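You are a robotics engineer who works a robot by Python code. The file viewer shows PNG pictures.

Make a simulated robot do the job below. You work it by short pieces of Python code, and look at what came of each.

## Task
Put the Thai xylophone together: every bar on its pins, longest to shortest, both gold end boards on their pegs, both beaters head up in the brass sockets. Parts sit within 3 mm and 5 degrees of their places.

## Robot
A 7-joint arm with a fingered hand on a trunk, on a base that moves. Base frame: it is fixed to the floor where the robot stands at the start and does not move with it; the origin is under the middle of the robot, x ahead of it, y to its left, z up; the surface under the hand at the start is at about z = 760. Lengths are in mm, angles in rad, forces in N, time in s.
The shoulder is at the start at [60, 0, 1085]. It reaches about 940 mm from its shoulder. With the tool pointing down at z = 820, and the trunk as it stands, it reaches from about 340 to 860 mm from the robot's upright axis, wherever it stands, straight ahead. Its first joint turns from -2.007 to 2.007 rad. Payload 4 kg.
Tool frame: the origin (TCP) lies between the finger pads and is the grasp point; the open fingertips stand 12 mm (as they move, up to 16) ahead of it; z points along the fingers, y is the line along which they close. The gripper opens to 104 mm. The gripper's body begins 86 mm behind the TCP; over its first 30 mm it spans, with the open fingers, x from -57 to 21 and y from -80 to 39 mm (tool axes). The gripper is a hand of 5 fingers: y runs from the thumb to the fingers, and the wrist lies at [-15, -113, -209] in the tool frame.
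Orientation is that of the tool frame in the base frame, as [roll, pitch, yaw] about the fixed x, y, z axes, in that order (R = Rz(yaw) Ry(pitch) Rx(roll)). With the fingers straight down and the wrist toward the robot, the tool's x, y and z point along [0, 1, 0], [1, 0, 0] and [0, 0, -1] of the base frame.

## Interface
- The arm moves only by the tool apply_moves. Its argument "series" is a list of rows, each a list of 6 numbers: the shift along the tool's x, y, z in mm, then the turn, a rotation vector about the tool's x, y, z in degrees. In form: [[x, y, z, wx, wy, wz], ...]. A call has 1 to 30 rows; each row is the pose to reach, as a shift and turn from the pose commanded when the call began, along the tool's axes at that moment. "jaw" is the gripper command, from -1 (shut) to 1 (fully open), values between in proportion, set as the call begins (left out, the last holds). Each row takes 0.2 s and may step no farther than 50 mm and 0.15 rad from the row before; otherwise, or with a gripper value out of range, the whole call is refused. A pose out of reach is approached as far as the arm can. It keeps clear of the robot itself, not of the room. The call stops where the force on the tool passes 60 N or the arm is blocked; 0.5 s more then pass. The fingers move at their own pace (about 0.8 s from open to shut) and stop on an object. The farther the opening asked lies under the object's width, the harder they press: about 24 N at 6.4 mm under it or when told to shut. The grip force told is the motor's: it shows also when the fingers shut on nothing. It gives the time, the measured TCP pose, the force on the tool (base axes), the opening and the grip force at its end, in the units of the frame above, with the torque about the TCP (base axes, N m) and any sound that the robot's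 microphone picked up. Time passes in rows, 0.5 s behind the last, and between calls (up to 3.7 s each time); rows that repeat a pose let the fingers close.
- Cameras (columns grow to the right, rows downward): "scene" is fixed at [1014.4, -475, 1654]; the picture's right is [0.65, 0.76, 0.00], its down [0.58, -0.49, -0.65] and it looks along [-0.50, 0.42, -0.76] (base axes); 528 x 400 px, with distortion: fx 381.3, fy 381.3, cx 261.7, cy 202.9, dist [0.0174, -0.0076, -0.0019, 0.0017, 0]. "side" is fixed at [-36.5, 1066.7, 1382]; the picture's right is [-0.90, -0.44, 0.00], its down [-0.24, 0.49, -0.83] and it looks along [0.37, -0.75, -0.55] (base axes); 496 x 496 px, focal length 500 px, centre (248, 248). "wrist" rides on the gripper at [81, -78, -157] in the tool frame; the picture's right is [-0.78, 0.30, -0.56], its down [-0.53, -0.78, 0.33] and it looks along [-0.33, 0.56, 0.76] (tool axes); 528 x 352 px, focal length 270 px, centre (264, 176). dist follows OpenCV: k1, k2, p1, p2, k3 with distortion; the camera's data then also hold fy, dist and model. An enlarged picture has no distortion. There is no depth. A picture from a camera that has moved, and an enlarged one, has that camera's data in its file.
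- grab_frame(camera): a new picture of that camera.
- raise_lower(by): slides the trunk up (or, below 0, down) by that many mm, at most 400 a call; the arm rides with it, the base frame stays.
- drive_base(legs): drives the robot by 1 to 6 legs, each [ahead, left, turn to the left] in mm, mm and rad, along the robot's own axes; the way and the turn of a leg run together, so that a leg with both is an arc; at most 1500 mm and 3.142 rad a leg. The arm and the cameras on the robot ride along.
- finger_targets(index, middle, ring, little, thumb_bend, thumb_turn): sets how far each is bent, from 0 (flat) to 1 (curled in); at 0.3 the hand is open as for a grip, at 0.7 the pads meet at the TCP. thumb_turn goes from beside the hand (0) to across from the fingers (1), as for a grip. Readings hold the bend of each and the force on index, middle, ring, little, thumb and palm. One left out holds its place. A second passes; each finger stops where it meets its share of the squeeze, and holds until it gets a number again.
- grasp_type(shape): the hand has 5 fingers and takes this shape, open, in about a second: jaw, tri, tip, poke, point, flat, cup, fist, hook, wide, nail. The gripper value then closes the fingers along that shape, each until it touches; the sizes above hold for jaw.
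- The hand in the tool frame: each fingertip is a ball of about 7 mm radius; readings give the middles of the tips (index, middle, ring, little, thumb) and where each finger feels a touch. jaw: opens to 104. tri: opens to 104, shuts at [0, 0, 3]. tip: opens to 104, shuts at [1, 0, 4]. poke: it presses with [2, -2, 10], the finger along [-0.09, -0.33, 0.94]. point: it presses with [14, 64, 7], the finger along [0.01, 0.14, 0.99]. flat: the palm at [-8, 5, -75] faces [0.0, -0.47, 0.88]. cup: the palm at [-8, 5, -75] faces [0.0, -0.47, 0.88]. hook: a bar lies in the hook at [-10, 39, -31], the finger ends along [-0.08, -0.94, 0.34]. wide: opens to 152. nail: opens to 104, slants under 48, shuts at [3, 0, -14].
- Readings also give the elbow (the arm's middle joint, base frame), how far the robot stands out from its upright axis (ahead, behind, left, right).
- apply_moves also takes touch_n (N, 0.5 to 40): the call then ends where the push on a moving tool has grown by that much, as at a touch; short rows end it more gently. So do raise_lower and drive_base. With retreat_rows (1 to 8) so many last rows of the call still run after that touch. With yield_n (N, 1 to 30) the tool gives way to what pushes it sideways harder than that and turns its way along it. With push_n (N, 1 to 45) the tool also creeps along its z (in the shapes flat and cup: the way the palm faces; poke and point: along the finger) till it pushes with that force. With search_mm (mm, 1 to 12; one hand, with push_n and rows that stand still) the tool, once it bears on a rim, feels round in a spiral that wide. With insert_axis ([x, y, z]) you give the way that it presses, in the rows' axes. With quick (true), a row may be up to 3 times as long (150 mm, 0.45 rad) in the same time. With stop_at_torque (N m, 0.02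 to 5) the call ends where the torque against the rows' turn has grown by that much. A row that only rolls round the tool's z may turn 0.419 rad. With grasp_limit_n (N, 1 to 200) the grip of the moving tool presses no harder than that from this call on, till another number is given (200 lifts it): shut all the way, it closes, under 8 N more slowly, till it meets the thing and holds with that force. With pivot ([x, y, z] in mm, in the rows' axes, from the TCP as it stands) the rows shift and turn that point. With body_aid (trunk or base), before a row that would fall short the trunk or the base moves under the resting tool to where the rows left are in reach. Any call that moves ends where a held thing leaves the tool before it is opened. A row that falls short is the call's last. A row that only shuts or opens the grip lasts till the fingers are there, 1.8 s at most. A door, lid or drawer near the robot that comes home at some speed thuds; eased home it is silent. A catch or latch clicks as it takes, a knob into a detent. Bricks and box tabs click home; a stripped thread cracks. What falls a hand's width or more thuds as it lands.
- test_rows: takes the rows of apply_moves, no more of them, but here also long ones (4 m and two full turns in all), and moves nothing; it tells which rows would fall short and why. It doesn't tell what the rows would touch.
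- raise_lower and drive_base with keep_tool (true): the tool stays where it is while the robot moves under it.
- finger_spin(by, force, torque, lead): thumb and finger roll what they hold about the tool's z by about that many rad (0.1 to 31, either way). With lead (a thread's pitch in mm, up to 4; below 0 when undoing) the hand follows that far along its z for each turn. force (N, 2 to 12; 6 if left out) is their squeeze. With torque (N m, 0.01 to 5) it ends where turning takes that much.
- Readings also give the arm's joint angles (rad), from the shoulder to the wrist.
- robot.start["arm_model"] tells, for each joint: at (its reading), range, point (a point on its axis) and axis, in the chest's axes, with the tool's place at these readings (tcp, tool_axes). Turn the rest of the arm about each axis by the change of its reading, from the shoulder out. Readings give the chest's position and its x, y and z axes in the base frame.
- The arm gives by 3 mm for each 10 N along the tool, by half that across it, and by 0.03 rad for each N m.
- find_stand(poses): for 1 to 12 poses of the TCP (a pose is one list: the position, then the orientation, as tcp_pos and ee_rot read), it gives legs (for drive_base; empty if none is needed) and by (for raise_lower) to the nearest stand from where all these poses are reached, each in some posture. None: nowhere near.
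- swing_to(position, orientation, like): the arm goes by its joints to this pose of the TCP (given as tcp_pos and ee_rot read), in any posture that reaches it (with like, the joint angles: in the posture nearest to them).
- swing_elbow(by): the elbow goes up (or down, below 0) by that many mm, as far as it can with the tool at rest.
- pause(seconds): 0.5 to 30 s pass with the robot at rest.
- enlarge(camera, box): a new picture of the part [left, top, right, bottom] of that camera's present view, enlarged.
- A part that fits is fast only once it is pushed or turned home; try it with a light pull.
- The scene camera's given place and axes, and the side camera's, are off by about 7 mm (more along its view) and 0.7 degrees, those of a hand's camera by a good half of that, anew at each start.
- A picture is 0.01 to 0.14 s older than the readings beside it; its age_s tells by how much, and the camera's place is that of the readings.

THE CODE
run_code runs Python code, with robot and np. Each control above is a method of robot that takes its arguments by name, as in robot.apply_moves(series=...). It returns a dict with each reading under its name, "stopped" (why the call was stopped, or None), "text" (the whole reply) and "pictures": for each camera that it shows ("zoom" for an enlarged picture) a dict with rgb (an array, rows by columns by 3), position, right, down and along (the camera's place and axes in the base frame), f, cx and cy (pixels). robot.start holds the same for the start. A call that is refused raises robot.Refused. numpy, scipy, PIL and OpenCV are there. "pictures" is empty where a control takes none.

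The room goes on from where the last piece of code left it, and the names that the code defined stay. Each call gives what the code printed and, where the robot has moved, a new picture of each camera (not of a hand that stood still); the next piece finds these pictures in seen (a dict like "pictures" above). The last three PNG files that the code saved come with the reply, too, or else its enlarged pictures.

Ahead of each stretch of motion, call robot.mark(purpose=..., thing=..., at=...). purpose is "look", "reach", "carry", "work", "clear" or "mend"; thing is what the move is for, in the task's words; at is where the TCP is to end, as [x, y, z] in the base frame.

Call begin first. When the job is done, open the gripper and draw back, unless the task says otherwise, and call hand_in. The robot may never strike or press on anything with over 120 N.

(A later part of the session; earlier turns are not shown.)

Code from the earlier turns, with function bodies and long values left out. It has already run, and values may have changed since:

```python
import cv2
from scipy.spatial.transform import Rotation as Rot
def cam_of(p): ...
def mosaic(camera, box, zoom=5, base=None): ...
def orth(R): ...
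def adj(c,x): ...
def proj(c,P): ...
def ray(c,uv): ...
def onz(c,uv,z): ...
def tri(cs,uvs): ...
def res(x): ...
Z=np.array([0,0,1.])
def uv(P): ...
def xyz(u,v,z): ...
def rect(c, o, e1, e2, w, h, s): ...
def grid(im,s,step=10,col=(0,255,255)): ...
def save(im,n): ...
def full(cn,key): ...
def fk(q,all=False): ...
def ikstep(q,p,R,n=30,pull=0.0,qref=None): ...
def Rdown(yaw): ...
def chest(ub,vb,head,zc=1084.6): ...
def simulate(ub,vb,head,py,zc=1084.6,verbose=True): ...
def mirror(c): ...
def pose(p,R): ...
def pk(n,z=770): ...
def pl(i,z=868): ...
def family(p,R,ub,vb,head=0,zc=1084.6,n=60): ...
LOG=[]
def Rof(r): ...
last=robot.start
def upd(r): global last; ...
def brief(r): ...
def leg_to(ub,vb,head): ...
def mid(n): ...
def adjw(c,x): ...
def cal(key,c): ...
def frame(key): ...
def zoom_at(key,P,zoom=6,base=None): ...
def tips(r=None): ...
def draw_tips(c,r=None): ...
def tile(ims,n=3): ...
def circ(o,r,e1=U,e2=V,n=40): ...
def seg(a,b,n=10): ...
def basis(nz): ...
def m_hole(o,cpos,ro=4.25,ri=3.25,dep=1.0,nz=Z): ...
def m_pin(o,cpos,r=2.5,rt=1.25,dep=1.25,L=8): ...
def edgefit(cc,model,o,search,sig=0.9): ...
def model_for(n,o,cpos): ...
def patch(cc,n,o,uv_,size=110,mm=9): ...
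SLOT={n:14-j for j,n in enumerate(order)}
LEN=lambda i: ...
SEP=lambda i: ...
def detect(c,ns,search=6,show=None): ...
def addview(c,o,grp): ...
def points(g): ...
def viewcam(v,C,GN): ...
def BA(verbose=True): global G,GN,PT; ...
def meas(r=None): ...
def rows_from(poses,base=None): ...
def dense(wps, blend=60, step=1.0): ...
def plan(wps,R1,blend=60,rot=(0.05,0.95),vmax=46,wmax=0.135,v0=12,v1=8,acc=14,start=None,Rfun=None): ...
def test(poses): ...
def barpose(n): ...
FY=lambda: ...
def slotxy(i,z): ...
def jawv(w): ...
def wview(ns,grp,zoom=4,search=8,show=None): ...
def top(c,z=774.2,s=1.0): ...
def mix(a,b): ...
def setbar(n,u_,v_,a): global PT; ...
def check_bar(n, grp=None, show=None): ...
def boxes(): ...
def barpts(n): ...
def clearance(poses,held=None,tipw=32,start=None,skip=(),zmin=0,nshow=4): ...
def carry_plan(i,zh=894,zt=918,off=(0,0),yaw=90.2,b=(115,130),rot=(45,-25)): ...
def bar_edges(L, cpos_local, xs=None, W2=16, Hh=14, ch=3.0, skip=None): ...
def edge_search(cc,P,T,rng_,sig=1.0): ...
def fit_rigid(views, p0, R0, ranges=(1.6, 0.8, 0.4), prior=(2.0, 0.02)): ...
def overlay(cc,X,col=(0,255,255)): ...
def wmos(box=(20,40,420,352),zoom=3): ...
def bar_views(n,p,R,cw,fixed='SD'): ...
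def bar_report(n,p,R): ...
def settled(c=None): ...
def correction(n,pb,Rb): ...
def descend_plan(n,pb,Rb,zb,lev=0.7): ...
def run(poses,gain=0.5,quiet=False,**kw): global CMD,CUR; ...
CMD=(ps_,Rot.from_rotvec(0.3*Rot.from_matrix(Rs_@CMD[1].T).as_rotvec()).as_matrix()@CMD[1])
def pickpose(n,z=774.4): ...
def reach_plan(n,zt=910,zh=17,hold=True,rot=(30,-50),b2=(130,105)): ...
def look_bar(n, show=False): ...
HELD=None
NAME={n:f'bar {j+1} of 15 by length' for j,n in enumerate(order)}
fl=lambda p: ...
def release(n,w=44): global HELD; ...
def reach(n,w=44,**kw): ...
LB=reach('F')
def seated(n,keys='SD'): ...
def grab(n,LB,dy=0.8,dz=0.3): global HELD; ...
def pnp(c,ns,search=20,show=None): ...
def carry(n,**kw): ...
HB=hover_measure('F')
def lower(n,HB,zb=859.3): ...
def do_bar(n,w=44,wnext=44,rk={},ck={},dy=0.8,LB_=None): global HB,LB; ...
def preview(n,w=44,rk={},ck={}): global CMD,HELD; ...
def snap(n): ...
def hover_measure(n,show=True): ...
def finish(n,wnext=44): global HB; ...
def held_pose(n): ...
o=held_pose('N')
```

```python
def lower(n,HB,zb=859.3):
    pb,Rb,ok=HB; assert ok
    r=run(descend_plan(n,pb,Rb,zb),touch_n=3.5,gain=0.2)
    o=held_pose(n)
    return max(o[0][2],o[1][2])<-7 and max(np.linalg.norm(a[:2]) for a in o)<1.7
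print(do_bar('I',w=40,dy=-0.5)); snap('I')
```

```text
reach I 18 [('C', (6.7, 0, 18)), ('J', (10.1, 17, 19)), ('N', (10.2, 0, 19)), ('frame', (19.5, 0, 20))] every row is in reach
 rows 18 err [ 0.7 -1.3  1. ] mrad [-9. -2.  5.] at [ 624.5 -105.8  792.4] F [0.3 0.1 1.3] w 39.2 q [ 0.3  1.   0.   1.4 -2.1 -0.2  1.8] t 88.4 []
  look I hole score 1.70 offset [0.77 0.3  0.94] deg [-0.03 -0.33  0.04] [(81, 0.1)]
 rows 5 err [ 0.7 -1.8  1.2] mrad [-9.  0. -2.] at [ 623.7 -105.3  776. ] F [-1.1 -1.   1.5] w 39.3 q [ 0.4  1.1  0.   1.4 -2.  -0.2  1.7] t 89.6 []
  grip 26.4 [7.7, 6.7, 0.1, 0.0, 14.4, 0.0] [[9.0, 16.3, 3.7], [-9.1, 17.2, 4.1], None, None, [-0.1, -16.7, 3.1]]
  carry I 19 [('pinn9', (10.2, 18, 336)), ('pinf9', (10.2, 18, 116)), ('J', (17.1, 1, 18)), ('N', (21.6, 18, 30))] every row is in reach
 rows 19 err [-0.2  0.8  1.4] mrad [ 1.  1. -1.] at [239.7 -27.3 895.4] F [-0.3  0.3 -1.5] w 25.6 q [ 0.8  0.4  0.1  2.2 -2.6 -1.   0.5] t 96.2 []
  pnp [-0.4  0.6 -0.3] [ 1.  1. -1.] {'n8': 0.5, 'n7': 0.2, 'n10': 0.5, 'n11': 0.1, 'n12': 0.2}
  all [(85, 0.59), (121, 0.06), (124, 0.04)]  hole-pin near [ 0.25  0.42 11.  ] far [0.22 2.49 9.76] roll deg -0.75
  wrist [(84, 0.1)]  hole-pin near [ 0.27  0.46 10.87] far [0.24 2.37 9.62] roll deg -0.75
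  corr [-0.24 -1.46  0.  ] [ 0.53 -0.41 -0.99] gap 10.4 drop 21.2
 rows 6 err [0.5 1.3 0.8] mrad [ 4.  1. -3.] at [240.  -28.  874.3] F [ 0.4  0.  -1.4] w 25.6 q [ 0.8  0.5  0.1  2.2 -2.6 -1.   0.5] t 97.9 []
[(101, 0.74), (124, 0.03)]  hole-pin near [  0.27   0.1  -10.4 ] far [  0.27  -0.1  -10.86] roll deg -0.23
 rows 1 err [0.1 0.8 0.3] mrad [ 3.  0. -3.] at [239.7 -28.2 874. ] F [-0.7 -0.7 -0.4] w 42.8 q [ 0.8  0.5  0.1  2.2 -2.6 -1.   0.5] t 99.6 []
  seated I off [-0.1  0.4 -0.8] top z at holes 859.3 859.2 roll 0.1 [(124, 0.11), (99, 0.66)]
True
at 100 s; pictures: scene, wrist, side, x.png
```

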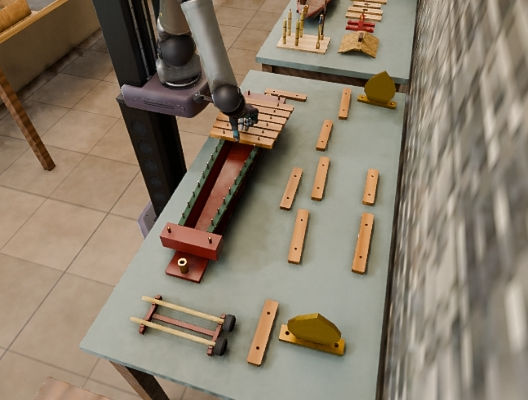

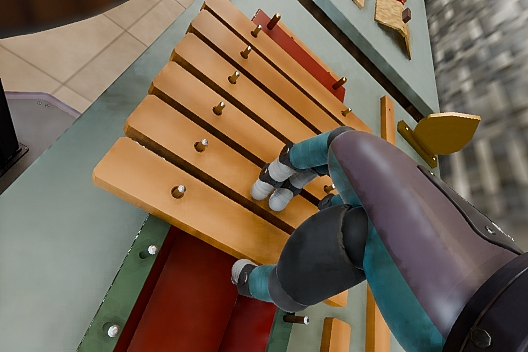

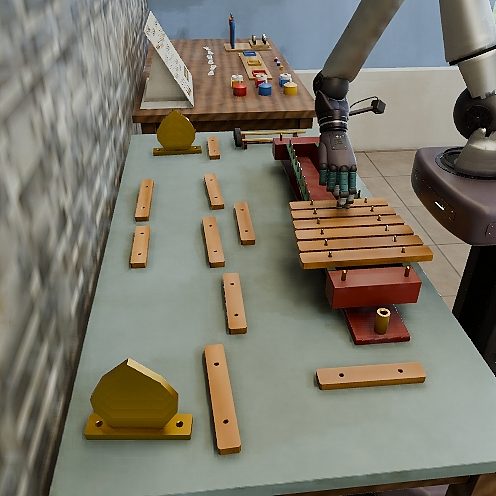

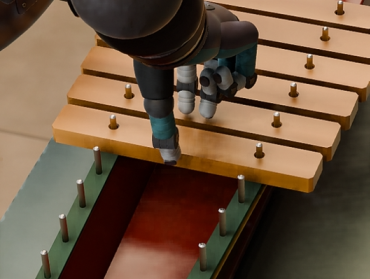

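```python
ok=do_bar('L'); print(ok); snap('L')
if ok:
    for n in 'BGKHD': print(n); preview(n)
```

```text
reach L 19 [('N', (6.3, 0, 18)), ('I', (11.3, 0, 20)), ('frame', (19.6, 0, 20)), ('pinf9', (27.3, 2, 19))] every row is in reach
 rows 19 err [-0.4 -1.2  0.2] mrad [-4. -1.  4.] at [ 684.3 -265.7  791.6] F [-0.7  0.1  0. ] w 42.8 q [ 0.5  1.4 -0.3  0.7 -2.3 -0.7  2.1] t 103.9 []
  look L hole score 1.67 offset [ 0.1  -0.77 -0.15] deg [-0.05 -0.15 -0.03] [(78, 0.07)]
 rows 5 err [-0.2 -1.1 -0.7] mrad [-3.  1. -3.] at [ 684.7 -265.8  773.4] F [-0.4  0.3 -0.2] w 42.8 q [ 0.5  1.4 -0.3  0.7 -2.2 -0.6  2.1] t 105.5 []
  grip 25.5 [8.1, 6.2, 0.0, 0.0, 14.3, 0.0] [[9.3, 15.1, 3.7], [-8.1, 15.0, 5.0], None, None, [0.1, -17.2, 3.1]]
  carry L 20 [('pinn8', (10.2, 19, 336)), ('pinf8', (10.2, 19, 116)), ('I', (21.6, 19, 30)), ('pinn9', (23.0, 19, 340))] every row is in reach
 rows 20 err [-0.2  0.8  0.6] mrad [ 2. -0.  1.] at [240.  -67.3 894.6] F [-0.3  0.3 -1.6] w 25.8 q [ 0.8  0.5  0.   2.1 -2.7 -1.1  0.5] t 111.9 []
  pnp [-0.1  0.6 -0. ] [ 1.  0. -1.] {'n7': 0.1, 'n6': 0.0, 'n9': 0.1, 'n10': 0.1, 'n11': 0.1}
  all [(82, 0.63), (118, 0.05), (118, 0.03)]  hole-pin near [-0.23 -0.62 10.79] far [-0.26  1.44 11.47] roll deg -0.01
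  wrist [(82, 0.1)]  hole-pin near [-0.22 -0.51 10.51] far [-0.25  1.35 11.15] roll deg 0.10
  corr [ 0.25 -0.41  0.  ] [ 0.    0.24 -1.01] gap 11.1 drop 21.9
 rows 6 err [-1.4  0.5  0.3] mrad [-1. -4.  0.] at [239.  -67.6 872.6] F [-0.3 -0.3  0.5] w 25.5 q [ 0.8  0.5  0.   2.1 -2.6 -1.   0.4] t 113.7 []
[(99, 0.07), (118, 0.05)]  hole-pin near [ -0.27  -0.13 -10.59] far [ -0.27   0.23 -10.66] roll deg -0.12
 rows 1 err [-1.3  0.4  0.3] mrad [-1. -3. -0.] at [238.8 -67.6 872.7] F [-0.   0.1  0. ] w 44.2 q [ 0.8  0.5  0.   2.1 -2.6 -1.   0.4] t 115.3 []
  seated L off [-0.1  0.5 -0.7] top z at holes 859.3 859.3 roll 0.0 [(118, 0.03), (95, 0.03)]
True
B
 reach 19 [('I', (4.7, 0, 19)), ('L', (9.7, 0, 20)), ('frame', (18.5, 0, 19)), ('Pfoot', (25.9, 18, 18))]
 down [('Pfoot', (20.6, 0, 4)), ('Pplate', (32.6, 0, 0)), ('Pplate2', (45.0, 0, 2)), ('Pplate3', (54.0, 0, 2))]
 carry 20 [('pinn7', (10.2, 19, 336)), ('pinf7', (10.2, 19, 116)), ('L', (21.6, 19, 30)), ('pinn8', (23.0, 19, 340))]
  every row is in reach
G
 reach 17 [('I', (4.9, 0, 19)), ('L', (9.9, 0, 20)), ('frame', (18.7, 0, 19)), ('pinf9', (26.9, 2, 19))]
 down [('H', (17.3, 0, 6)), ('I', (78.3, 0, 15)), ('L', (78.6, 0, 15)), ('C', (79.1, 0, 17))]
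 carry 18 [('pinn6', (10.2, 17, 336)), ('pinf6', (10.2, 17, 116)), ('pinn7', (23.0, 17, 340)), ('pinf7', (23.1, 17, 110))]
  every row is in reach
K
 reach 18 [('I', (4.6, 0, 19)), ('L', (9.9, 0, 20)), ('frame', (18.4, 0, 19)), ('pinf8', (27.7, 2, 19))]
 down [('H', (81.0, 0, 6)), ('frame', (95.2, 0, 15)), ('pinf2', (98.4, 0, 16)), ('pinf1', (101.5, 0, 16))]
 carry 18 [('pinn5', (10.2, 17, 336)), ('pinf5', (10.2, 17, 116)), ('pinn6', (23.0, 17, 340)), ('pinf6', (23.1, 17, 110))]
  every row is in reach
H
 reach 17 [('I', (4.9, 0, 19)), ('L', (10.0, 0, 20)), ('frame', (18.7, 0, 19)), ('pinf7', (28.2, 4, 20))]
 down [('G', (21.1, 0, 5)), ('L', (37.1, 0, 14)), ('I', (42.7, 0, 17)), ('frame', (44.7, 0, 14))]
 carry 18 [('pinn4', (10.2, 17, 336)), ('pinf4', (10.2, 17, 116)), ('pinn5', (23.0, 17, 340)), ('pinf5', (23.1, 17, 110))]
  every row is in reach
D
 reach 18 [('I', (4.8, 0, 19)), ('L', (9.7, 0, 20)), ('frame', (18.6, 0, 19)), ('pinf10', (28.1, 3, 19))]
 down [('M', (40.5, 0, 14)), ('F', (44.0, 0, 14)), ('E', (59.8, 0, 14)), ('pinf14', (73.6, 0, 15))]
 carry 20 [('pinn2', (10.2, 19, 336)), ('pinf2', (10.2, 19, 116)), ('pinn3', (23.0, 19, 340)), ('pinf3', (23.1, 19, 110))]
  every row is in reach
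at 115 s; pictures: scene, wrist, side, x.png
```

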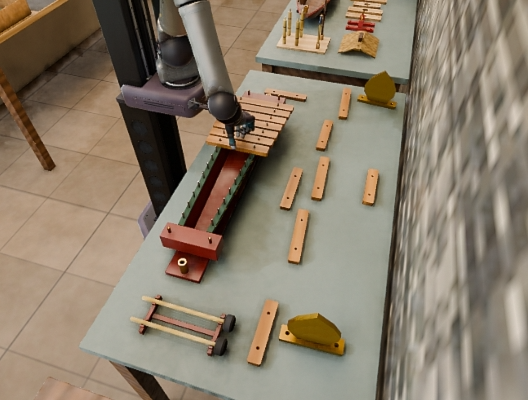

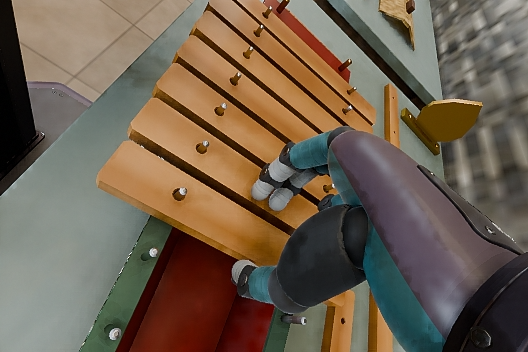

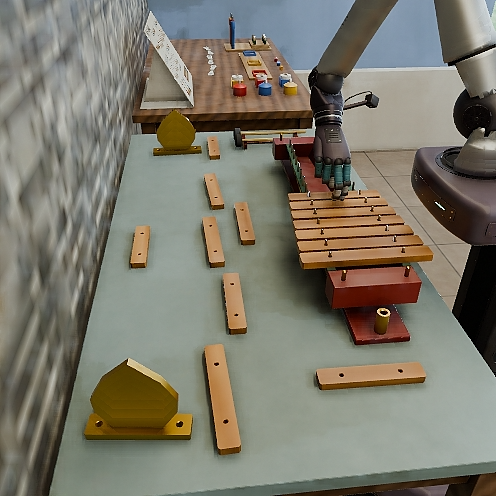

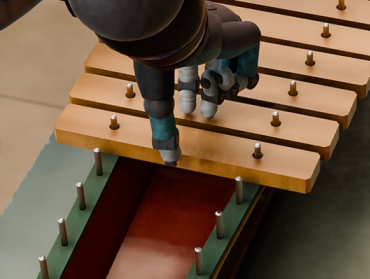

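```python
n='B'; ps=reach_plan(n,hold=False); gp=pickpose(n); c0=CMD; CMD=gp; pc=carry_plan(7,off=(0,.8),b=(100,130),rot=(60,-25)); CMD=c0
t=test(ps+[gp]+pc[1::2][-10:]); print(t.split('\n')[0])
if t.startswith('every'): print(do_bar('B',ck=dict(b=(100,130),rot=(60,-25))))
snap('B')
```

```text
every row is in reach
  reach B 19 [('I', (4.7, 0, 19)), ('L', (9.7, 0, 20)), ('frame', (18.5, 0, 19)), ('Pfoot', (25.9, 18, 18))] every row is in reach
 rows 19 err [ 1.6  1.2 -1.6] mrad [-2.  1.  0.] at [528.4 393.9 789.8] F [-0.9  0.8 -0.9] w 44.2 q [-1.3  1.3 -1.   1.5 -1.8 -0.4  2.9] t 120.5 []
  look B hole score 1.60 offset [ 0.6   0.39 -0.27] deg [-0.02 -0.11 -0.03] [(75, 0.02)]
 rows 5 err [ 1.6 -0.5 -0.1] mrad [-2. -1.  1.] at [528.3 392.  774.7] F [0.  0.4 0.2] w 44.2 q [-1.2  1.3 -1.   1.5 -1.8 -0.4  2.9] t 121.8 []
  grip 25.0 [7.8, 6.5, 0.0, 0.0, 14.2, 0.1] [[8.5, 14.1, 3.9], [-8.9, 14.3, 4.5], None, None, [-0.3, -17.4, 3.7]]
  carry B 20 [('pinn7', (10.2, 19, 336)), ('pinf7', (10.2, 19, 116)), ('L', (21.6, 19, 30)), ('pinn8', (23.0, 19, 340))] every row is in reach
 rows 20 err [-0.1 -0.5  1.2] mrad [ 4.  3. -7.] at [ 240.2 -108.6  895.2] F [-1.3 -0.5 -1. ] w 25.0 q [ 0.1  0.8 -1.   2.  -2.3 -1.5  0. ] t 128.8 []
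  pnp [-0.4  0.  -0.3] [-0.  1. -0.] {'n6': 0.2, 'n5': 0.1, 'n8': 0.1, 'n9': 0.1, 'n10': 0.1}
  all [(20, 1.72), (88, 0.54), (44, 1.76)]  hole-pin near [-0.26  0.25  4.59] far [-0.48  1.   11.38] roll deg -0.48
  wrist [(37, 1.2)]  hole-pin near [-0.09 -4.39  8.78] far [-0.19 -1.74 12.24] roll deg -0.80
hover check failed
False
at 129 s; pictures: scene, wrist, side, h.png, x.png
```

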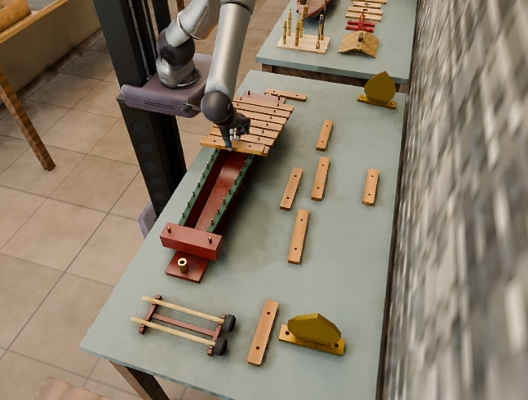

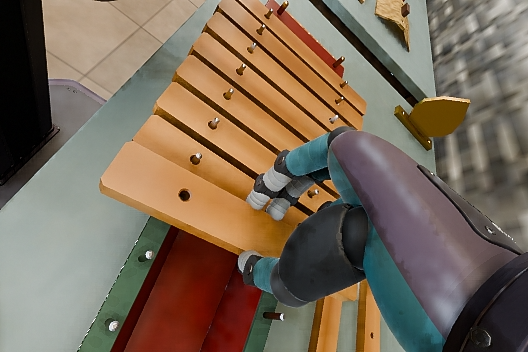

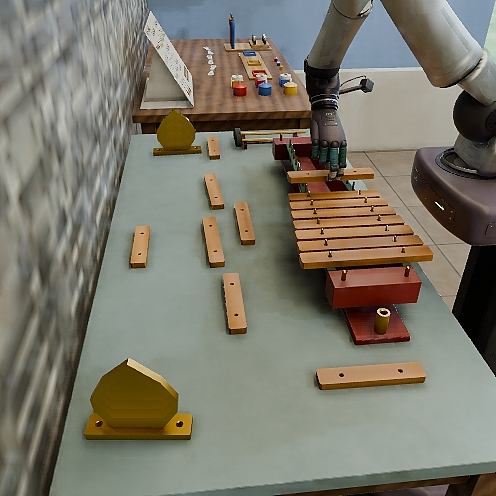

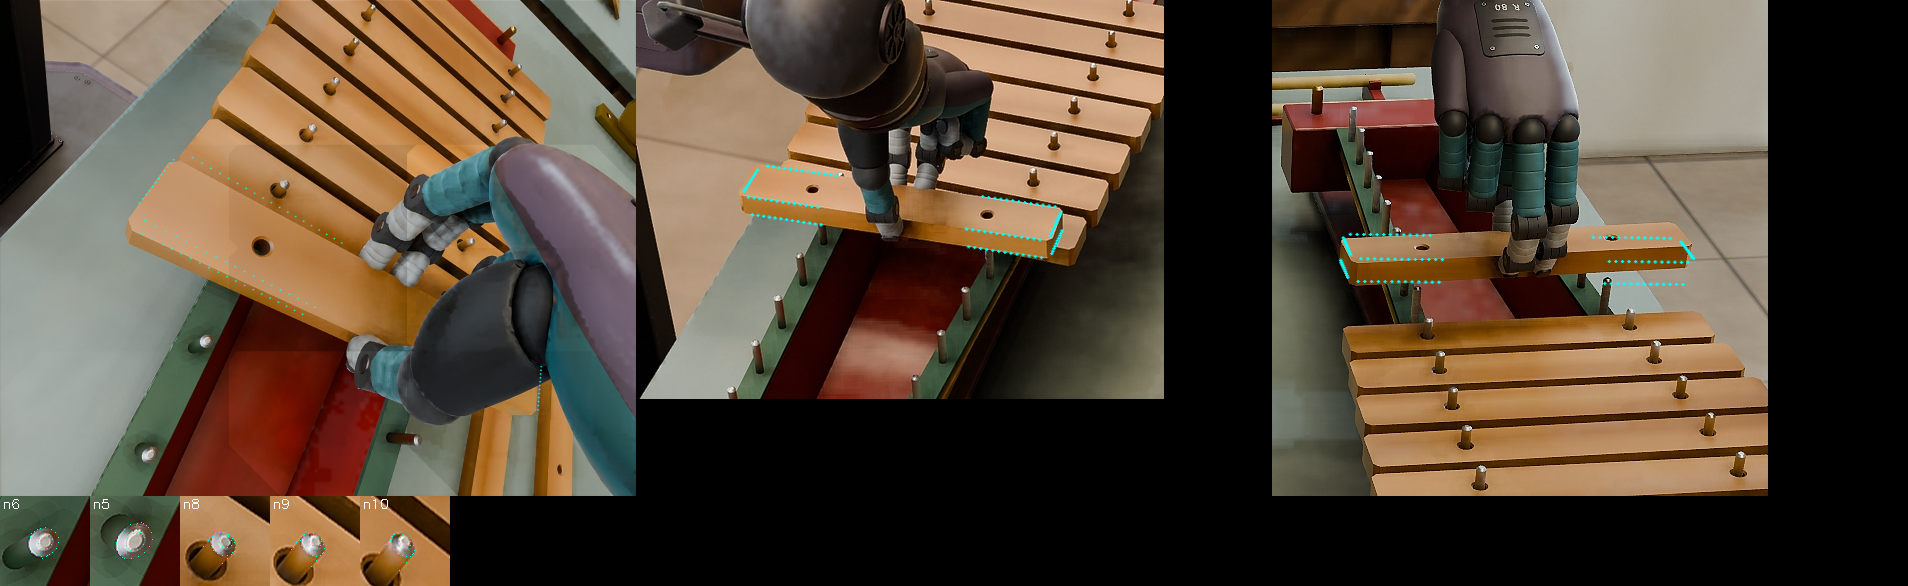

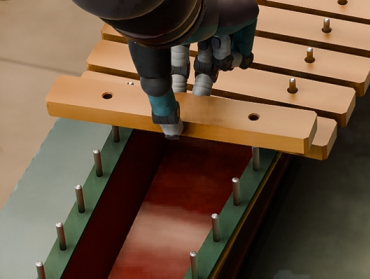

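```python
print(last['fingertips'],last['touch'],last['finger forces'],last['bend'])
def init_from_holes(n,p,R,search=16):
    h=SEP(SLOT[n])/2; cs=[cal(key,zoom_at(key,p,4 if key=='D' else 5)) for key in 'SD']; H=[]
    for sx in (1,-1):
        o=p+R[:,0]*h*sx; f_=[edgefit(c,m_hole(o,c['pos'],nz=-R[:,2]),o,search) for c in cs]
        X=tri(cs,[a[0] for a in f_]); e=max(np.linalg.norm(proj(c,X)-a[0]) for c,a in zip(cs,f_)); H.append(X)
        if e>1.5 or min(a[1] for a in f_)<0.9: return None
    if abs(np.linalg.norm(H[0]-H[1])-2*h)>1.2: return None
    ex=(H[0]-H[1])/np.linalg.norm(H[0]-H[1]); ey=np.cross(R[:,2],ex); ey/=np.linalg.norm(ey)
    return (H[0]+H[1])/2,np.array([ex,ey,np.cross(ex,ey)]).T
def hover_measure(n,show=True):
    i=SLOT[n]; c=wmos(); ims=[]
    ns=[f'n{j}' for j in (i-1,i-2,i+1,i+2,i+3) if 0<=j<=14]+[f'f{j}' for j in (i-2,i-3) if j>=0]
    cw=pnp(c,ns,18,ims); pt,Rt=settled(c); p=pt+Rt@np.array([-1,-0.8,0])+(cw['pos']-cal('W',c)['pos'])
    ini=init_from_holes(n,p,Rt)
    if ini is None:
        print('  no hole init'); h=SEP(i)/2; o=p+Rt[:,0]*h; px,s=edgefit(cw,m_hole(o,cw['pos']),o,36); d=Rt.T@(onz(cw,px,o[2])-o)
        R=Rt@Rot.from_rotvec([0,0,d[1]/h]).as_matrix(); p=p+Rt[:,0]*d[0]
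        pb,Rb,sd,q=fit_rigid(bar_views(n,p,R,cw,''),p,R,ranges=(3,1.6))
    else: pb,Rb=ini
    vs=bar_views(n,pb,Rb,cw)
    pb,Rb,sd,q=fit_rigid(vs,pb,Rb,ranges=(2.0,1.6,1.0,0.8,0.4),prior=(3,0.04)); print('  all',q,end=''); oa=bar_report(n,pb,Rb)
    pw,Rw,sd,qw=fit_rigid(vs[:1],pb,Rb,ranges=(1.0,0.6,0.4)); print('  wrist',qw,end=''); ow=bar_report(n,pw,Rw)
    print('  in hand',(Rt.T@(pb-pt)).round(1),np.degrees(Rot.from_matrix(Rt.T@Rb).as_rotvec()).round(1))
    ok=q[0][1]<1.2 and q[0][0]>40 and max(np.linalg.norm((ow[j]-oa[j])[:2]) for j in (0,1))<1.0 and min(oa[0][2],oa[1][2])>3 and np.linalg.norm(oa[0][:2])<8
    if show or not ok:
        a=cv2.resize(overlay(cw,pb+vs[0][1]@Rb.T),None,fx=.53,fy=.53,interpolation=cv2.INTER_AREA)
        save(tile([a]+[overlay(v[0],pb+v[1]@Rb.T) for v in vs[1:]]),'h.png')
    return pb,Rb,ok
HB=hover_measure('B'); print(HB[2])
print([(l['grip_width'],l['bend']) for l in LOG if l['gripper_force']>10][::3])
```

```text
[[9.4, 18.4, 3.5], [-8.7, 18.7, 4.0], [-25.1, -4.6, -65.4], [-37.3, -6.0, -70.4], [-2.3, -22.4, 3.1]] [[9.3, 13.1, 4.2], [-9.4, 15.3, 4.0], None, None, [-2.7, -17.1, 2.2]] [7.8, 6.6, 0.1, 0.1, 14.5, 0.0] [0.61, 0.61, 1.0, 1.0, 0.58, 1.0]
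  pnp [-0.4  0.  -0.3] [-0.  1. -0.] {'n6': 0.0, 'n5': 0.1, 'n8': 0.1, 'n9': 0.0, 'n10': 0.0}
  all [(75, 0.65), (109, 0.02), (112, 0.12)]  hole-pin near [-0.21 -5.33  9.58] far [-0.43  0.88 11.4 ] roll deg -0.74
  wrist [(75, 0.13)]  hole-pin near [-0.18 -5.2   9.28] far [-0.39  0.85 11.11] roll deg -0.62
  in hand [ 0.4 -2.4  0.6] [ 0.9 -1.1 -3.6]
True
[(28.5, [0.6, 0.6, 0.98, 1.0, 0.58, 1.0]), (27.3, [0.6, 0.6, 0.99, 1.0, 0.59, 1.0]), (27.6, [0.6, 0.61, 0.97, 0.98, 0.59, 1.0]), (26.8, [0.6, 0.6, 1.0, 1.0, 0.59, 1.0]), (28.0, [0.59, 0.6, 0.97, 0.98, 0.59, 1.0]), (26.4, [0.6, 0.6, 1.0, 1.0, 0.6, 1.0]), (25.5, [0.6, 0.61, 1.0, 1.0, 0.58, 1.0]), (25.0, [0.61, 0.61, 1.0, 1.0, 0.58, 1.0])]
at 129 s; pictures: h.png
```

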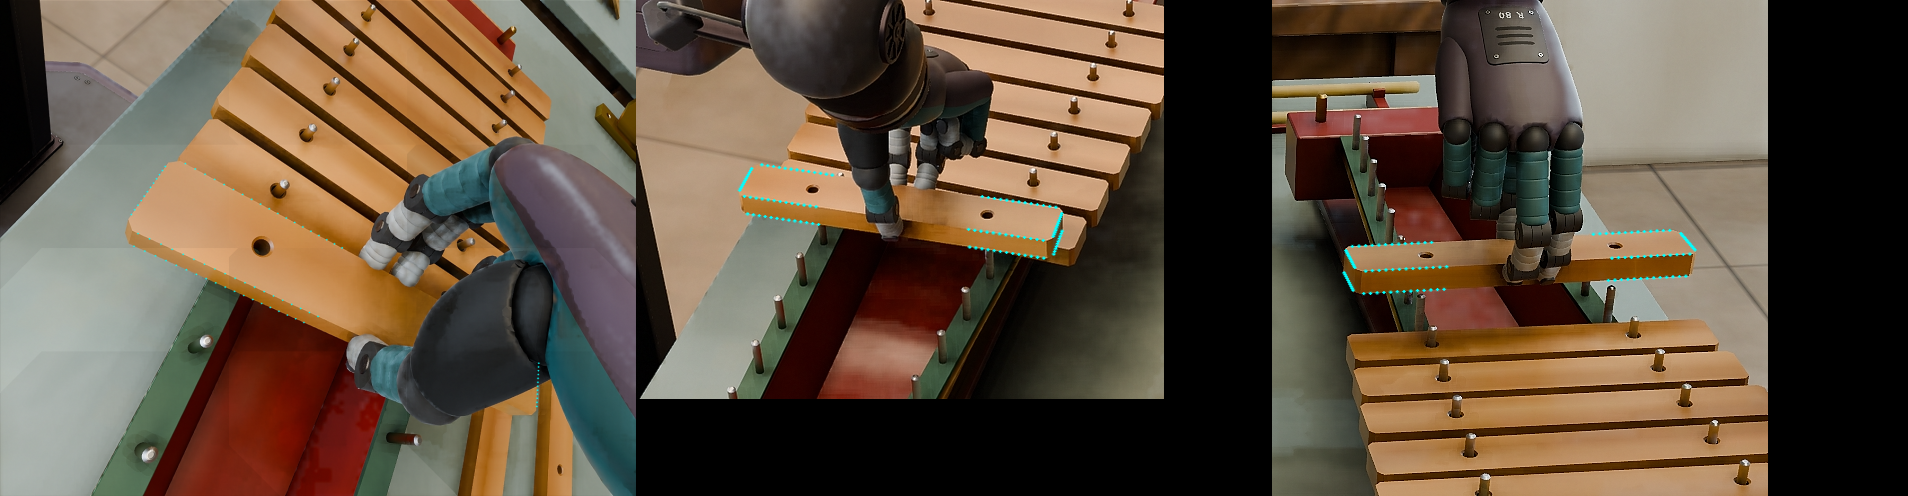

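```python
def finish(n,wnext=44,HB_=None):
    global HB
    HB=HB_ or hover_measure(n,show=False)
    if not HB[2]: print('hover check failed'); return False
    d,dR,cb=correction(n,HB[0],HB[1])
    if np.linalg.norm(d)+abs(dR[2])*SEP(SLOT[n])/2>4:
        run(descend_plan(n,HB[0],HB[1],859.3)[:2],gain=0.2); HB=hover_measure(n,show=False)
        if not HB[2]: print('hover check failed'); return False
    if not lower(n,HB): print('lowering check failed'); return False
    release(n,wnext); pb,Rb=seated(n); return abs(pb[2]-859.2)<0.8
def do_bar(n,w=44,wnext=44,rk={},ck={},dy=0.8,LB_=None):
    global LB
    LB=LB_ or reach(n,w,**rk)
    if not LB[2]: print('bar not where expected'); return False
    grab(n,LB,dy=dy); carry(n,**ck); return finish(n,wnext)
print(finish('B',HB_=HB)); snap('B')
```

```text
corr [0.32 2.22 0.  ] [ 0.49  0.67 -3.16] gap 10.5 drop 21.3
 rows 2 err [-1.2  0.5  0.5] mrad [1. 4. 1.] at [ 239.7 -105.8  889.6] F [-0.4  0.7 -0.9] w 25.0 q [ 0.1  0.8 -1.   2.  -2.2 -1.5  0. ] t 129.7 []
  pnp [ 0.4  0.3 -0.8] [-0. -0.  1.] {'n6': 0.3, 'n5': 0.2, 'n8': 0.1, 'n9': 0.1, 'n10': 0.1}
  all [(78, 0.65), (97, 0.04), (112, 0.06)]  hole-pin near [-0.85  1.17  4.35] far [-0.85  0.92  4.19] roll deg -0.30
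  wrist [(77, 0.15)]  hole-pin near [-0.78  1.28  4.1 ] far [-0.78  0.74  4.04] roll deg -0.17
  in hand [ 0.1 -2.   1.2] [ 0.9 -0.8 -3.2]
  corr [ 0.85 -1.04  0.  ] [ 0.21 -0.06  0.13] gap 4.3 drop 15.1
STOPPED stopped in row 6: the force on the tool changed by as much as was asked; the commanded pose now lies on the row's line, as far along as the tool got at [ 240.63 -107.76  885.59]
time: 131.3
tcp_pos: [262.4, 38.3, 884.3]
ee_rot: [3.134, -0.016, -2.629]
wrist_force: [0.0, -0.2, -0.5]
torque: [-0.01, -0.01, 0.01]
grip_width: 25.1
gripper_force: 14.9
shape: tri
bend: [0.61, 0.61, 1.0, 1.0, 0.58, 1.0]
finger forces: [9.0, 4.8, 0.0, 0.0, 14.1, 0.0]
fingertips: [[8.2, 17.9, 3.7], [-8.7, 19.1, 4.5], [-25.1, -4.6, -65.4], [-37.3, -6.0, -70.4], [1.3, -22.7, 3.1]]
touch: [[7.4, 14.2, 3.8], [-9.0, 14.1, 4.3], -, -, [0.8, -18.3, 3.5]]
joint angles: [0.089, 0.805, -0.962, 2.019, -2.211, -1.487, 0.033]
elbow: [197.1, 167.4, 1329.3]
joints allow a turn about the tool's z of: [6.283, -3.84]
trunk travel left (down, up): [-665.0, 325.0]
robot x, y, heading: [-75.7, 15.6, 0.575]
stands out: [390.0, 276.0, 276.0, 337.0]
chest position: [-73.8, 19.1, 1084.8]
chest axes: [[0.8415, 0.5403, -0.0012], [-0.5403, 0.8415, 0.0], [0.001, 0.0007, 1.0]]
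stopped in row 6: the force on the tool changed by as much as was asked; the commanded pose now lies on the row's line, as far along as the tool got
[(96, 0.13), (112, 0.11)]  hole-pin near [-0.45  3.11  0.14] far [-0.72 -5.2   0.16] roll deg -0.43
lowering check failed
False
at 131 s; pictures: scene, wrist, side, x.png
```

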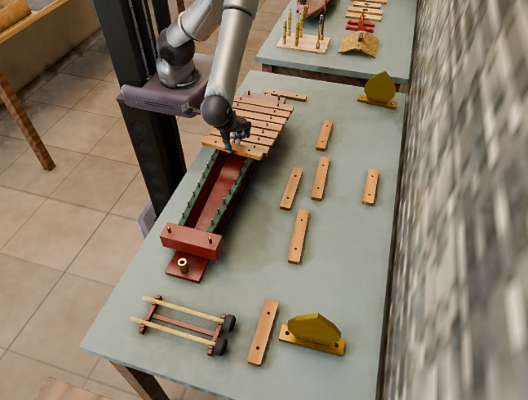

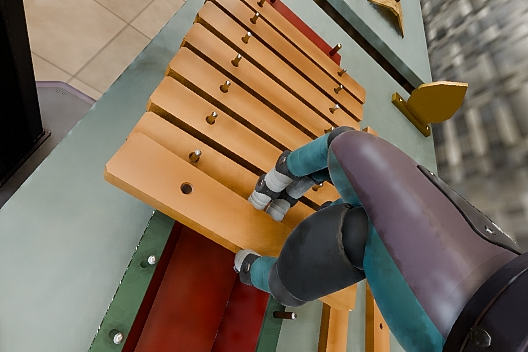

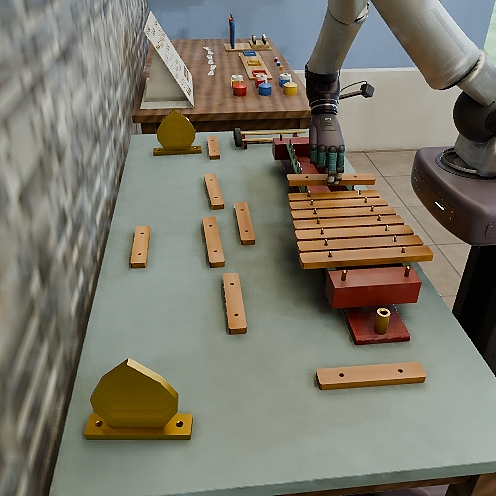

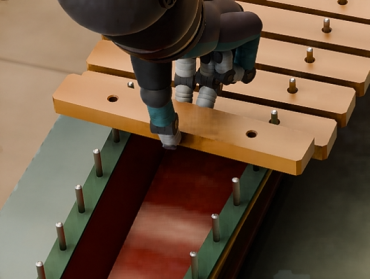

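```python
HB=hover_measure('B',show=False); pb,Rb,_=HB
d,dR,cb=correction('B',pb,Rb); print(uv(d),np.degrees(uv(dR)))
robot.mark(purpose='mend',thing=NAME['B'],at=fl(slotxy(7,874)))
Rd=Rot.from_rotvec(dR*np.array([.5,.5,1])).as_matrix()
r=run([(CMD[0]+Z*3,CMD[1]),(CMD[0]+Z*3.5+d,Rd@CMD[1])],gain=0.2); print(r['fingertips'],r['finger forces'])
HB=hover_measure('B',show=False); save(np.zeros((8,8,3),np.uint8),'h.png')
```

```text
pnp [ 0.1  0.4 -1.2] [-1.  0. -0.] {'n6': 0.2, 'n5': 0.2, 'n8': 0.1, 'n9': 0.1, 'n10': 0.0}
  all [(79, 0.56), (97, 0.02), (112, 0.04)]  hole-pin near [-0.42  2.97  0.14] far [-0.68 -5.25  0.19] roll deg -0.40
  wrist [(79, 0.15)]  hole-pin near [-0.37  3.04 -0.02] far [-0.65 -5.41  0.17] roll deg -0.27
  in hand [ 0.7 -2.2  1.3] [ 1.  -0.8  0.8]
[0.55 1.14 0.  ] [0.4  0.02 4.19]
 rows 2 err [ 0.2  0.1 -2.1] mrad [4. 1. 1.] at [ 241.4 -106.5  887. ] F [ 0.4 -0.  -0.3] w 25.0 q [ 0.1  0.8 -1.   2.  -2.3 -1.5  0. ] t 132.2 []
[[8.2, 17.9, 3.7], [-8.7, 19.1, 4.5], [-25.1, -4.6, -65.4], [-37.3, -6.0, -70.4], [0.0, -23.4, 2.9]] [8.3, 6.2, 0.0, 0.1, 14.5, 0.1]
  pnp [-0.5  0.7  0.6] [ 3.  1. -2.] {'n6': 0.1, 'n5': 0.2, 'n8': 0.1, 'n9': 0.2, 'n10': 0.1}
  all [(79, 0.23), (92, 0.05), (112, 0.05)]  hole-pin near [ 0.25 -0.78  4.4 ] far [0.18 2.39 3.19] roll deg 0.04
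  wrist [(79, 0.14)]  hole-pin near [ 0.25 -0.69  4.22] far [0.18 2.54 2.82] roll deg 0.17
  in hand [ 0.7 -1.5 -0.9] [ 1.  -0.2 -0.7]
at 132 s; pictures: scene, wrist, side, h.png
```

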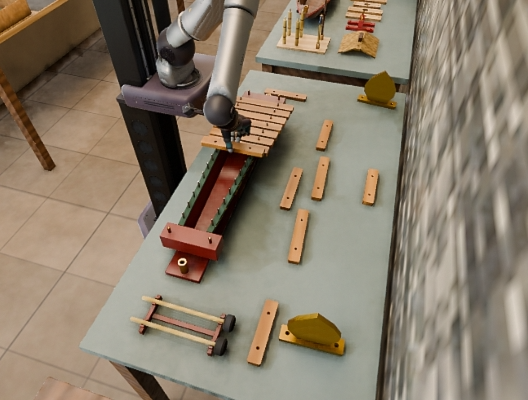

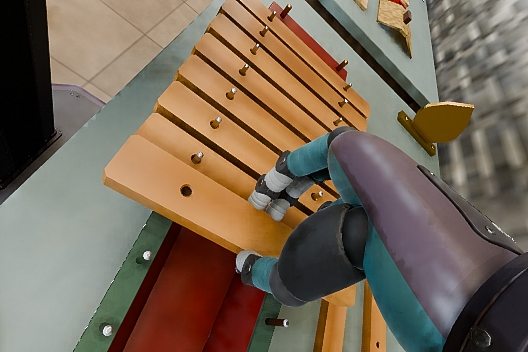

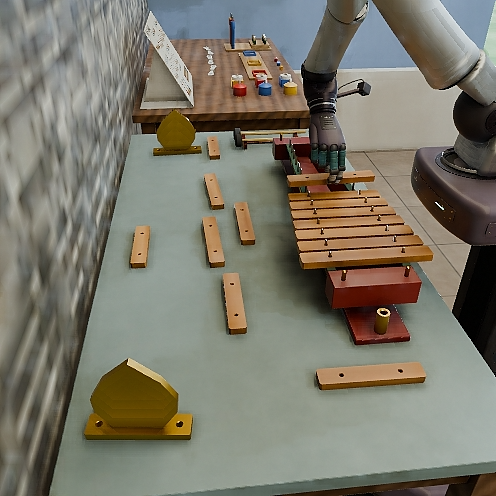

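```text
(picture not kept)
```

```python
def inhand_quick(n):
    b=frame('W'); pt,Rt=settled(b); h=SEP(SLOT[n])/2; o=pt+Rt@np.array([h,-1.5,0]); c=zoom_at('W',o,3,b); cw=cal('W',c)
    px,s=edgefit(cw,m_hole(o,cw['pos']),o,26); return (Rt.T@(onz(cw,px,o[2])-pt)).round(2)
print(inhand_quick('B'))
for j in range(3):
    r=upd(robot.pause(seconds=0.5)); print(r['time'],inhand_quick('B'),r['fingertips'][4],r['finger forces'],r['bend'],r['grip_width'])
save(np.zeros((8,8,3),np.uint8),'h.png')
```

```text
[56.58 -3.51 -0.03]
132.7 [56.59 -3.55 -0.04] [0.0, -23.4, 2.9] [8.2, 6.2, 0.0, 0.0, 14.4, 0.1] [0.61, 0.61, 1.0, 1.0, 0.58, 1.0] 25.0
133.2 [56.59 -3.55 -0.04] [0.0, -23.4, 2.9] [8.3, 6.2, 0.1, 0.0, 14.4, 0.0] [0.61, 0.61, 1.0, 1.0, 0.58, 1.0] 25.0
133.7 [56.59 -3.55 -0.04] [0.0, -23.4, 2.9] [8.2, 6.0, 0.1, 0.0, 14.3, 0.0] [0.61, 0.61, 1.0, 1.0, 0.58, 1.0] 25.0
at 134 s; pictures: scene, wrist, side, h.png
```

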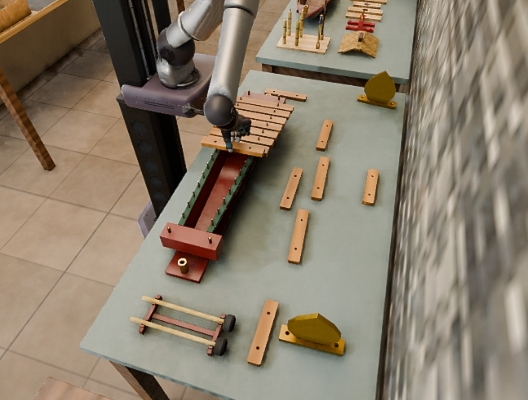

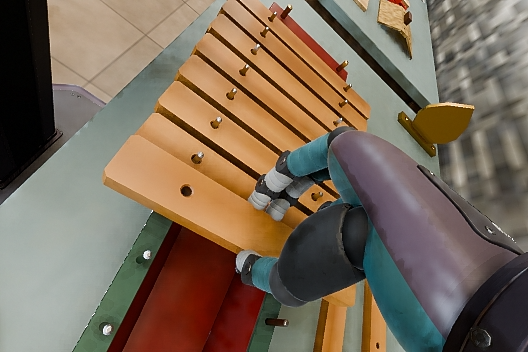

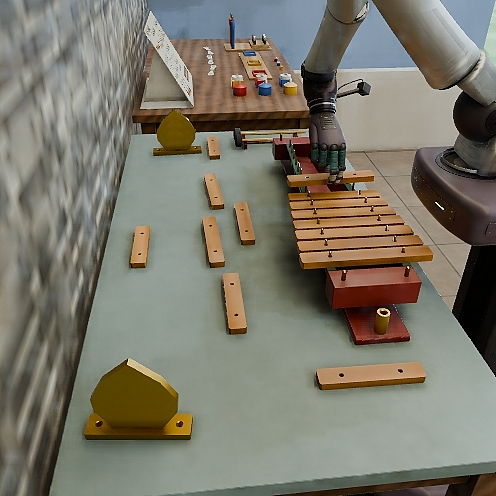

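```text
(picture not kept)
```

```python
HB=hover_measure('B',show=False)
robot.mark(purpose='carry',thing=NAME['B'],at=fl(slotxy(7,874)))
ok=lower('B',(HB[0],HB[1],True)); print(ok,last['fingertips'],last['finger forces'])
if ok: release('B'); seated('B')
snap('B')
```

```text
pnp [-0.6  0.3  0.7] [1. 1. 0.] {'n6': 0.1, 'n5': 0.2, 'n8': 0.1, 'n9': 0.1, 'n10': 0.1}
  all [(78, 0.62), (93, 0.04), (112, 0.04)]  hole-pin near [ 0.13 -1.16  4.48] far [0.04 2.68 3.3 ] roll deg 0.07
  wrist [(78, 0.17)]  hole-pin near [ 0.2  -0.99  4.16] far [0.12 2.59 3.11] roll deg 0.29
  in hand [ 1.1 -2.  -0.8] [ 1.2 -0.1 -1. ]
  corr [-0.08 -0.76  0.  ] [-0.04 -0.42 -1.95] gap 3.9 drop 14.7
 rows 6 err [-0.3  0.1 -1.6] mrad [ 6. -2.  4.] at [ 240.8 -107.3  872.4] F [-0.6  0.  -0.4] w 25.0 q [ 0.1  0.8 -0.9  2.  -2.2 -1.5 -0. ] t 135.4 []
[(99, 0.06), (112, 0.1)]  hole-pin near [  0.2   -0.5  -10.69] far [  0.2   -0.36 -10.77] roll deg -0.12
True [[8.2, 17.9, 3.7], [-8.7, 19.1, 4.5], [-25.1, -4.6, -65.4], [-37.3, -6.0, -70.4], [-1.3, -23.1, 3.2]] [8.3, 6.1, 0.1, 0.0, 14.4, 0.0]
 rows 1 err [-0.3  0.1 -1.3] mrad [ 6. -2.  4.] at [ 240.7 -107.3  872.4] F [ 0.   0.2 -0.1] w 44.3 q [ 0.1  0.8 -0.9  2.  -2.2 -1.5 -0. ] t 136.9 []
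  seated B off [ 0.2  0.1 -0.7] top z at holes 859.3 859.2 roll 0.1 [(111, 0.06), (90, 0.05)]
at 137 s; pictures: scene, wrist, side, x.png
```

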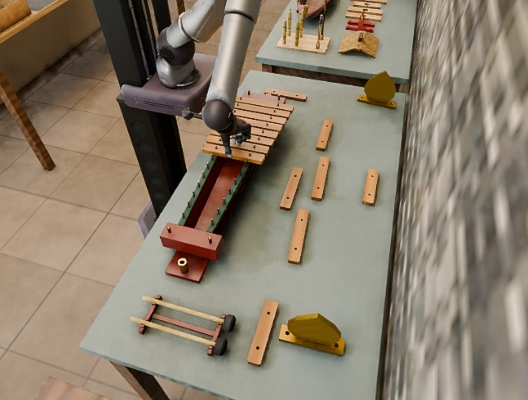

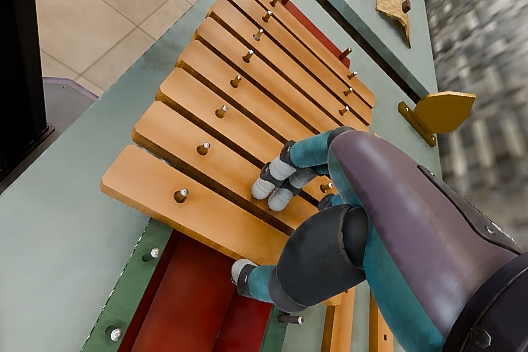

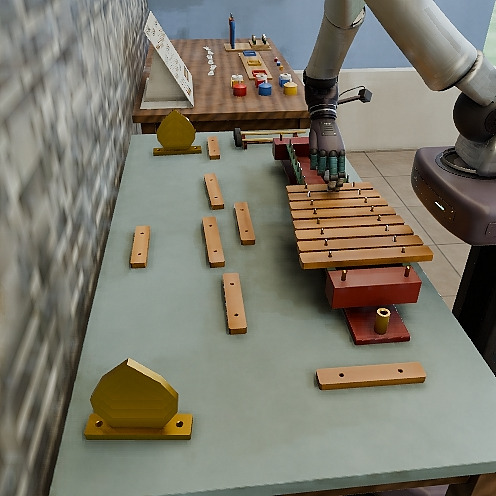

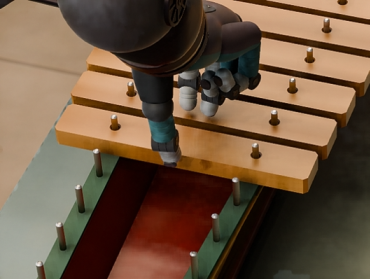

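```python
GF=10
def grab(n,LB,dy=0.8,dz=0.3,Rrel=np.eye(3),off=np.zeros(3)):
    global HELD
    pb,Rb,ok=LB; assert ok
    pc,Rc=settled(); a=Rot.from_matrix(Rb@Rrel@Rc.T).as_rotvec(); a[:2]*=0.3
    t=CMD[0]+(pb+Rb[:,1]*dy+Z*dz+Rb@off-pc); R1=Rot.from_rotvec(a).as_matrix()@CMD[1]; h=CMD[0][2]-t[2]
    r=run([(t+Z*h*f_,R1) for f_ in (0.75,0.45,0.18,0.03,0)],touch_n=5,gain=0.2); assert r['stopped'] is None
    r=run([CMD],jaw=-1,grasp_limit_n=GF,gain=0.2,quiet=True); print('  grip',r['grip_width'],r['finger forces'],r.get('touch')); HELD=n
    assert 23<r['grip_width']<34 and min(r['finger forces'][j] for j in (0,1,4))>1.5
print(do_bar('G')); snap('G')
```

```text
reach G 17 [('L', (6.1, 0, 19)), ('B', (9.8, 0, 20)), ('frame', (19.0, 0, 20)), ('pinf8', (26.4, 2, 19))] every row is in reach
 rows 17 err [1.  3.2 0. ] mrad [ 1. -6.  2.] at [519.6 -44.5 791.4] F [-0.3 -0.5  0. ] w 44.3 q [-0.3  1.1 -0.8  1.8 -1.  -0.8  1.2] t 140.9 []
  look G hole score 1.72 offset [0.71 1.04 0.18] deg [-0.01 -0.17  0.06] [(72, 0.04)]
 rows 5 err [ 0.8 -0.3 -1. ] mrad [ 1. -4.  2.] at [519.6 -48.6 773.5] F [ 0.2  0.8 -0.1] w 44.3 q [-0.3  1.1 -0.8  1.8 -1.  -0.8  1.2] t 142.2 []
  grip 29.4 [3.3, 4.9, 0.0, 0.1, 8.4, 0.0] [[8.5, 14.6, 3.4], [-9.9, 15.0, 4.8], None, None, [0.3, -16.7, 3.2]]
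  carry G 18 [('pinn6', (10.2, 17, 336)), ('pinf6', (10.2, 17, 116)), ('B', (21.6, 17, 30)), ('pinn7', (23.0, 17, 340))] every row is in reach
 rows 18 err [-1.  -0.8  2.3] mrad [2. 2. 6.] at [ 239.5 -148.8  896.3] F [ 0.3 -0.2 -0.4] w 27.4 q [ 0.2  0.8 -1.   1.9 -2.3 -1.5 -0. ] t 147.9 []
  pnp [ 0.4  0.5 -1. ] [-0. -1. -0.] {'n5': 0.0, 'n4': 0.2, 'n7': 0.1, 'n8': 0.1, 'n9': 0.0}
  all [(66, 0.38), (99, 0.05), (111, 0.02)]  hole-pin near [-0.78 -0.63 10.48] far [-0.78 -1.59 10.72] roll deg -0.91
  wrist [(66, 0.14)]  hole-pin near [-0.75 -0.61 10.43] far [-0.75 -1.84 10.74] roll deg -0.80
  in hand [-0.2 -0.9  1.6] [ 1.  -0.2  0.8]
  corr [0.78 1.11 0.  ] [0.63 0.09 0.51] gap 10.6 drop 21.4
 rows 6 err [-1.2  0.1  1.2] mrad [-2.  3. -6.] at [ 239.6 -147.4  875. ] F [ 0.1  0.2 -0.1] w 27.4 q [ 0.2  0.9 -0.9  1.9 -2.2 -1.5 -0. ] t 149.5 []
[(98, 0.08), (112, 0.08)]  hole-pin near [  0.41   0.12 -10.91] far [ 0.4  -0.82 -9.55] roll deg -0.32
 rows 1 err [-1.1 -0.3  0.4] mrad [-2.  2. -5.] at [ 239.4 -147.8  874.5] F [-0.7  0.3  0.2] w 43.5 q [ 0.2  0.9 -0.9  1.9 -2.2 -1.5 -0. ] t 151.0 []
  seated G off [-0.2  1.  -0.7] top z at holes 859.3 859.3 roll 0.0 [(112, 0.11), (88, 0.12)]
True
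at 151 s; pictures: scene, wrist, side, x.png
```

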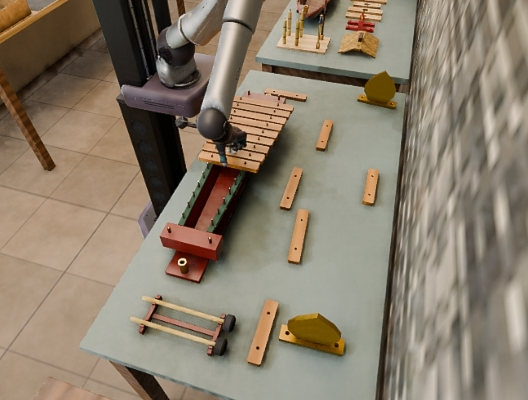

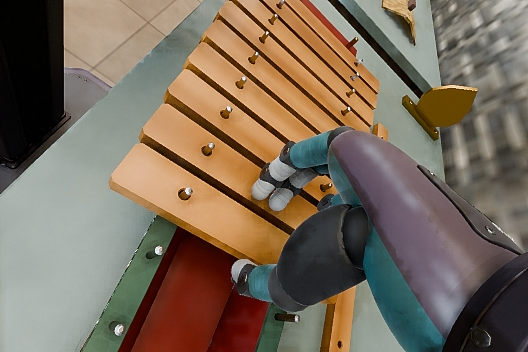

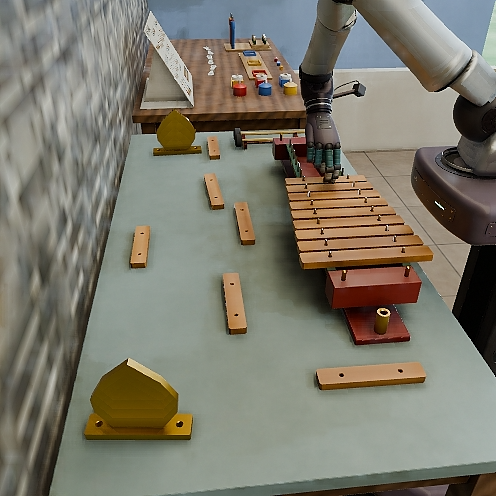

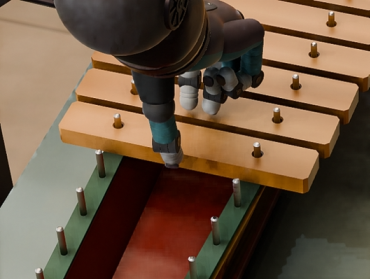

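```python
print(do_bar('K')); snap('K')
```

```text
reach K 18 [('B', (6.6, 0, 19)), ('G', (10.6, 0, 20)), ('frame', (19.8, 0, 20)), ('pinf6', (27.2, 2, 19))] every row is in reach
 rows 18 err [ 1.   0.3 -0.5] mrad [1. 2. 2.] at [ 505.9 -296.   790.9] F [0.5 0.  0.2] w 43.5 q [ 0.3  1.2 -0.8  1.3 -1.4 -1.   1.3] t 155.2 []
  look K hole score 1.73 offset [ 0.04  0.51 -0.03] deg [ 0.02 -0.16 -0.02] [(69, 0.05)]
 rows 5 err [ 0.  -0.6 -1.1] mrad [-0.  3.  5.] at [ 504.5 -296.5  773.5] F [ 0.2  0.2 -0.3] w 43.5 q [ 0.3  1.3 -0.8  1.3 -1.4 -1.   1.3] t 156.4 []
  grip 27.1 [4.3, 4.4, 0.0, 0.1, 8.8, 0.0] [[8.0, 16.7, 4.7], [-8.8, 16.6, 4.7], None, None, [0.2, -15.8, 3.7]]
  carry K 18 [('pinn5', (10.2, 17, 336)), ('pinf5', (10.2, 17, 116)), ('G', (21.6, 17, 30)), ('pinn6', (23.0, 17, 340))] every row is in reach
 rows 18 err [ 0.3 -1.6 -0.4] mrad [-2. -2. -4.] at [ 241.  -189.7  893.6] F [ 0.   0.6 -1.2] w 27.3 q [ 0.3  0.9 -1.   1.8 -2.3 -1.6 -0.1] t 162.3 []
  pnp [ 0.2  1.1 -0.3] [ 1. -0. -1.] {'n4': 0.2, 'n3': 0.3, 'n6': 0.2, 'n7': 0.2, 'n8': 0.3}
  all [(56, 0.54), (90, 0.07), (106, 0.05)]  hole-pin near [0.6  0.01 9.53] far [ 0.6  -0.93 10.32] roll deg -0.70
  wrist [(57, 0.11)]  hole-pin near [0.66 0.12 9.3 ] far [ 0.66 -1.15 10.42] roll deg -0.57
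  in hand [-0.2  0.5 -0.4] [ 0.6 -0.3  0.2]
  corr [-0.6   0.46  0.  ] [0.49 0.31 0.52] gap 9.9 drop 20.7
 rows 6 err [-0.3  0.1  0. ] mrad [ 3. -1.  2.] at [ 240.1 -188.5  873.1] F [ 0.  -1.1 -0.6] w 27.3 q [ 0.3  0.9 -0.9  1.8 -2.2 -1.6 -0.1] t 164.0 []
[(97, 0.11), (106, 0.15)]  hole-pin near [ -0.62   0.   -10.03] far [-0.62  0.44 -9.84] roll deg -0.04
 rows 1 err [ 1.4 -0.1  0.1] mrad [ 1. -2.  1.] at [ 241.7 -188.7  873.2] F [ 0.1 -0.3 -0.7] w 43.9 q [ 0.3  0.9 -0.9  1.8 -2.2 -1.6 -0.1] t 165.7 []
  seated K off [-0.2  0.1 -0.7] top z at holes 859.3 859.2 roll 0.1 [(106, 0.1), (85, 0.08)]
True
at 166 s; pictures: scene, wrist, side, x.png
```

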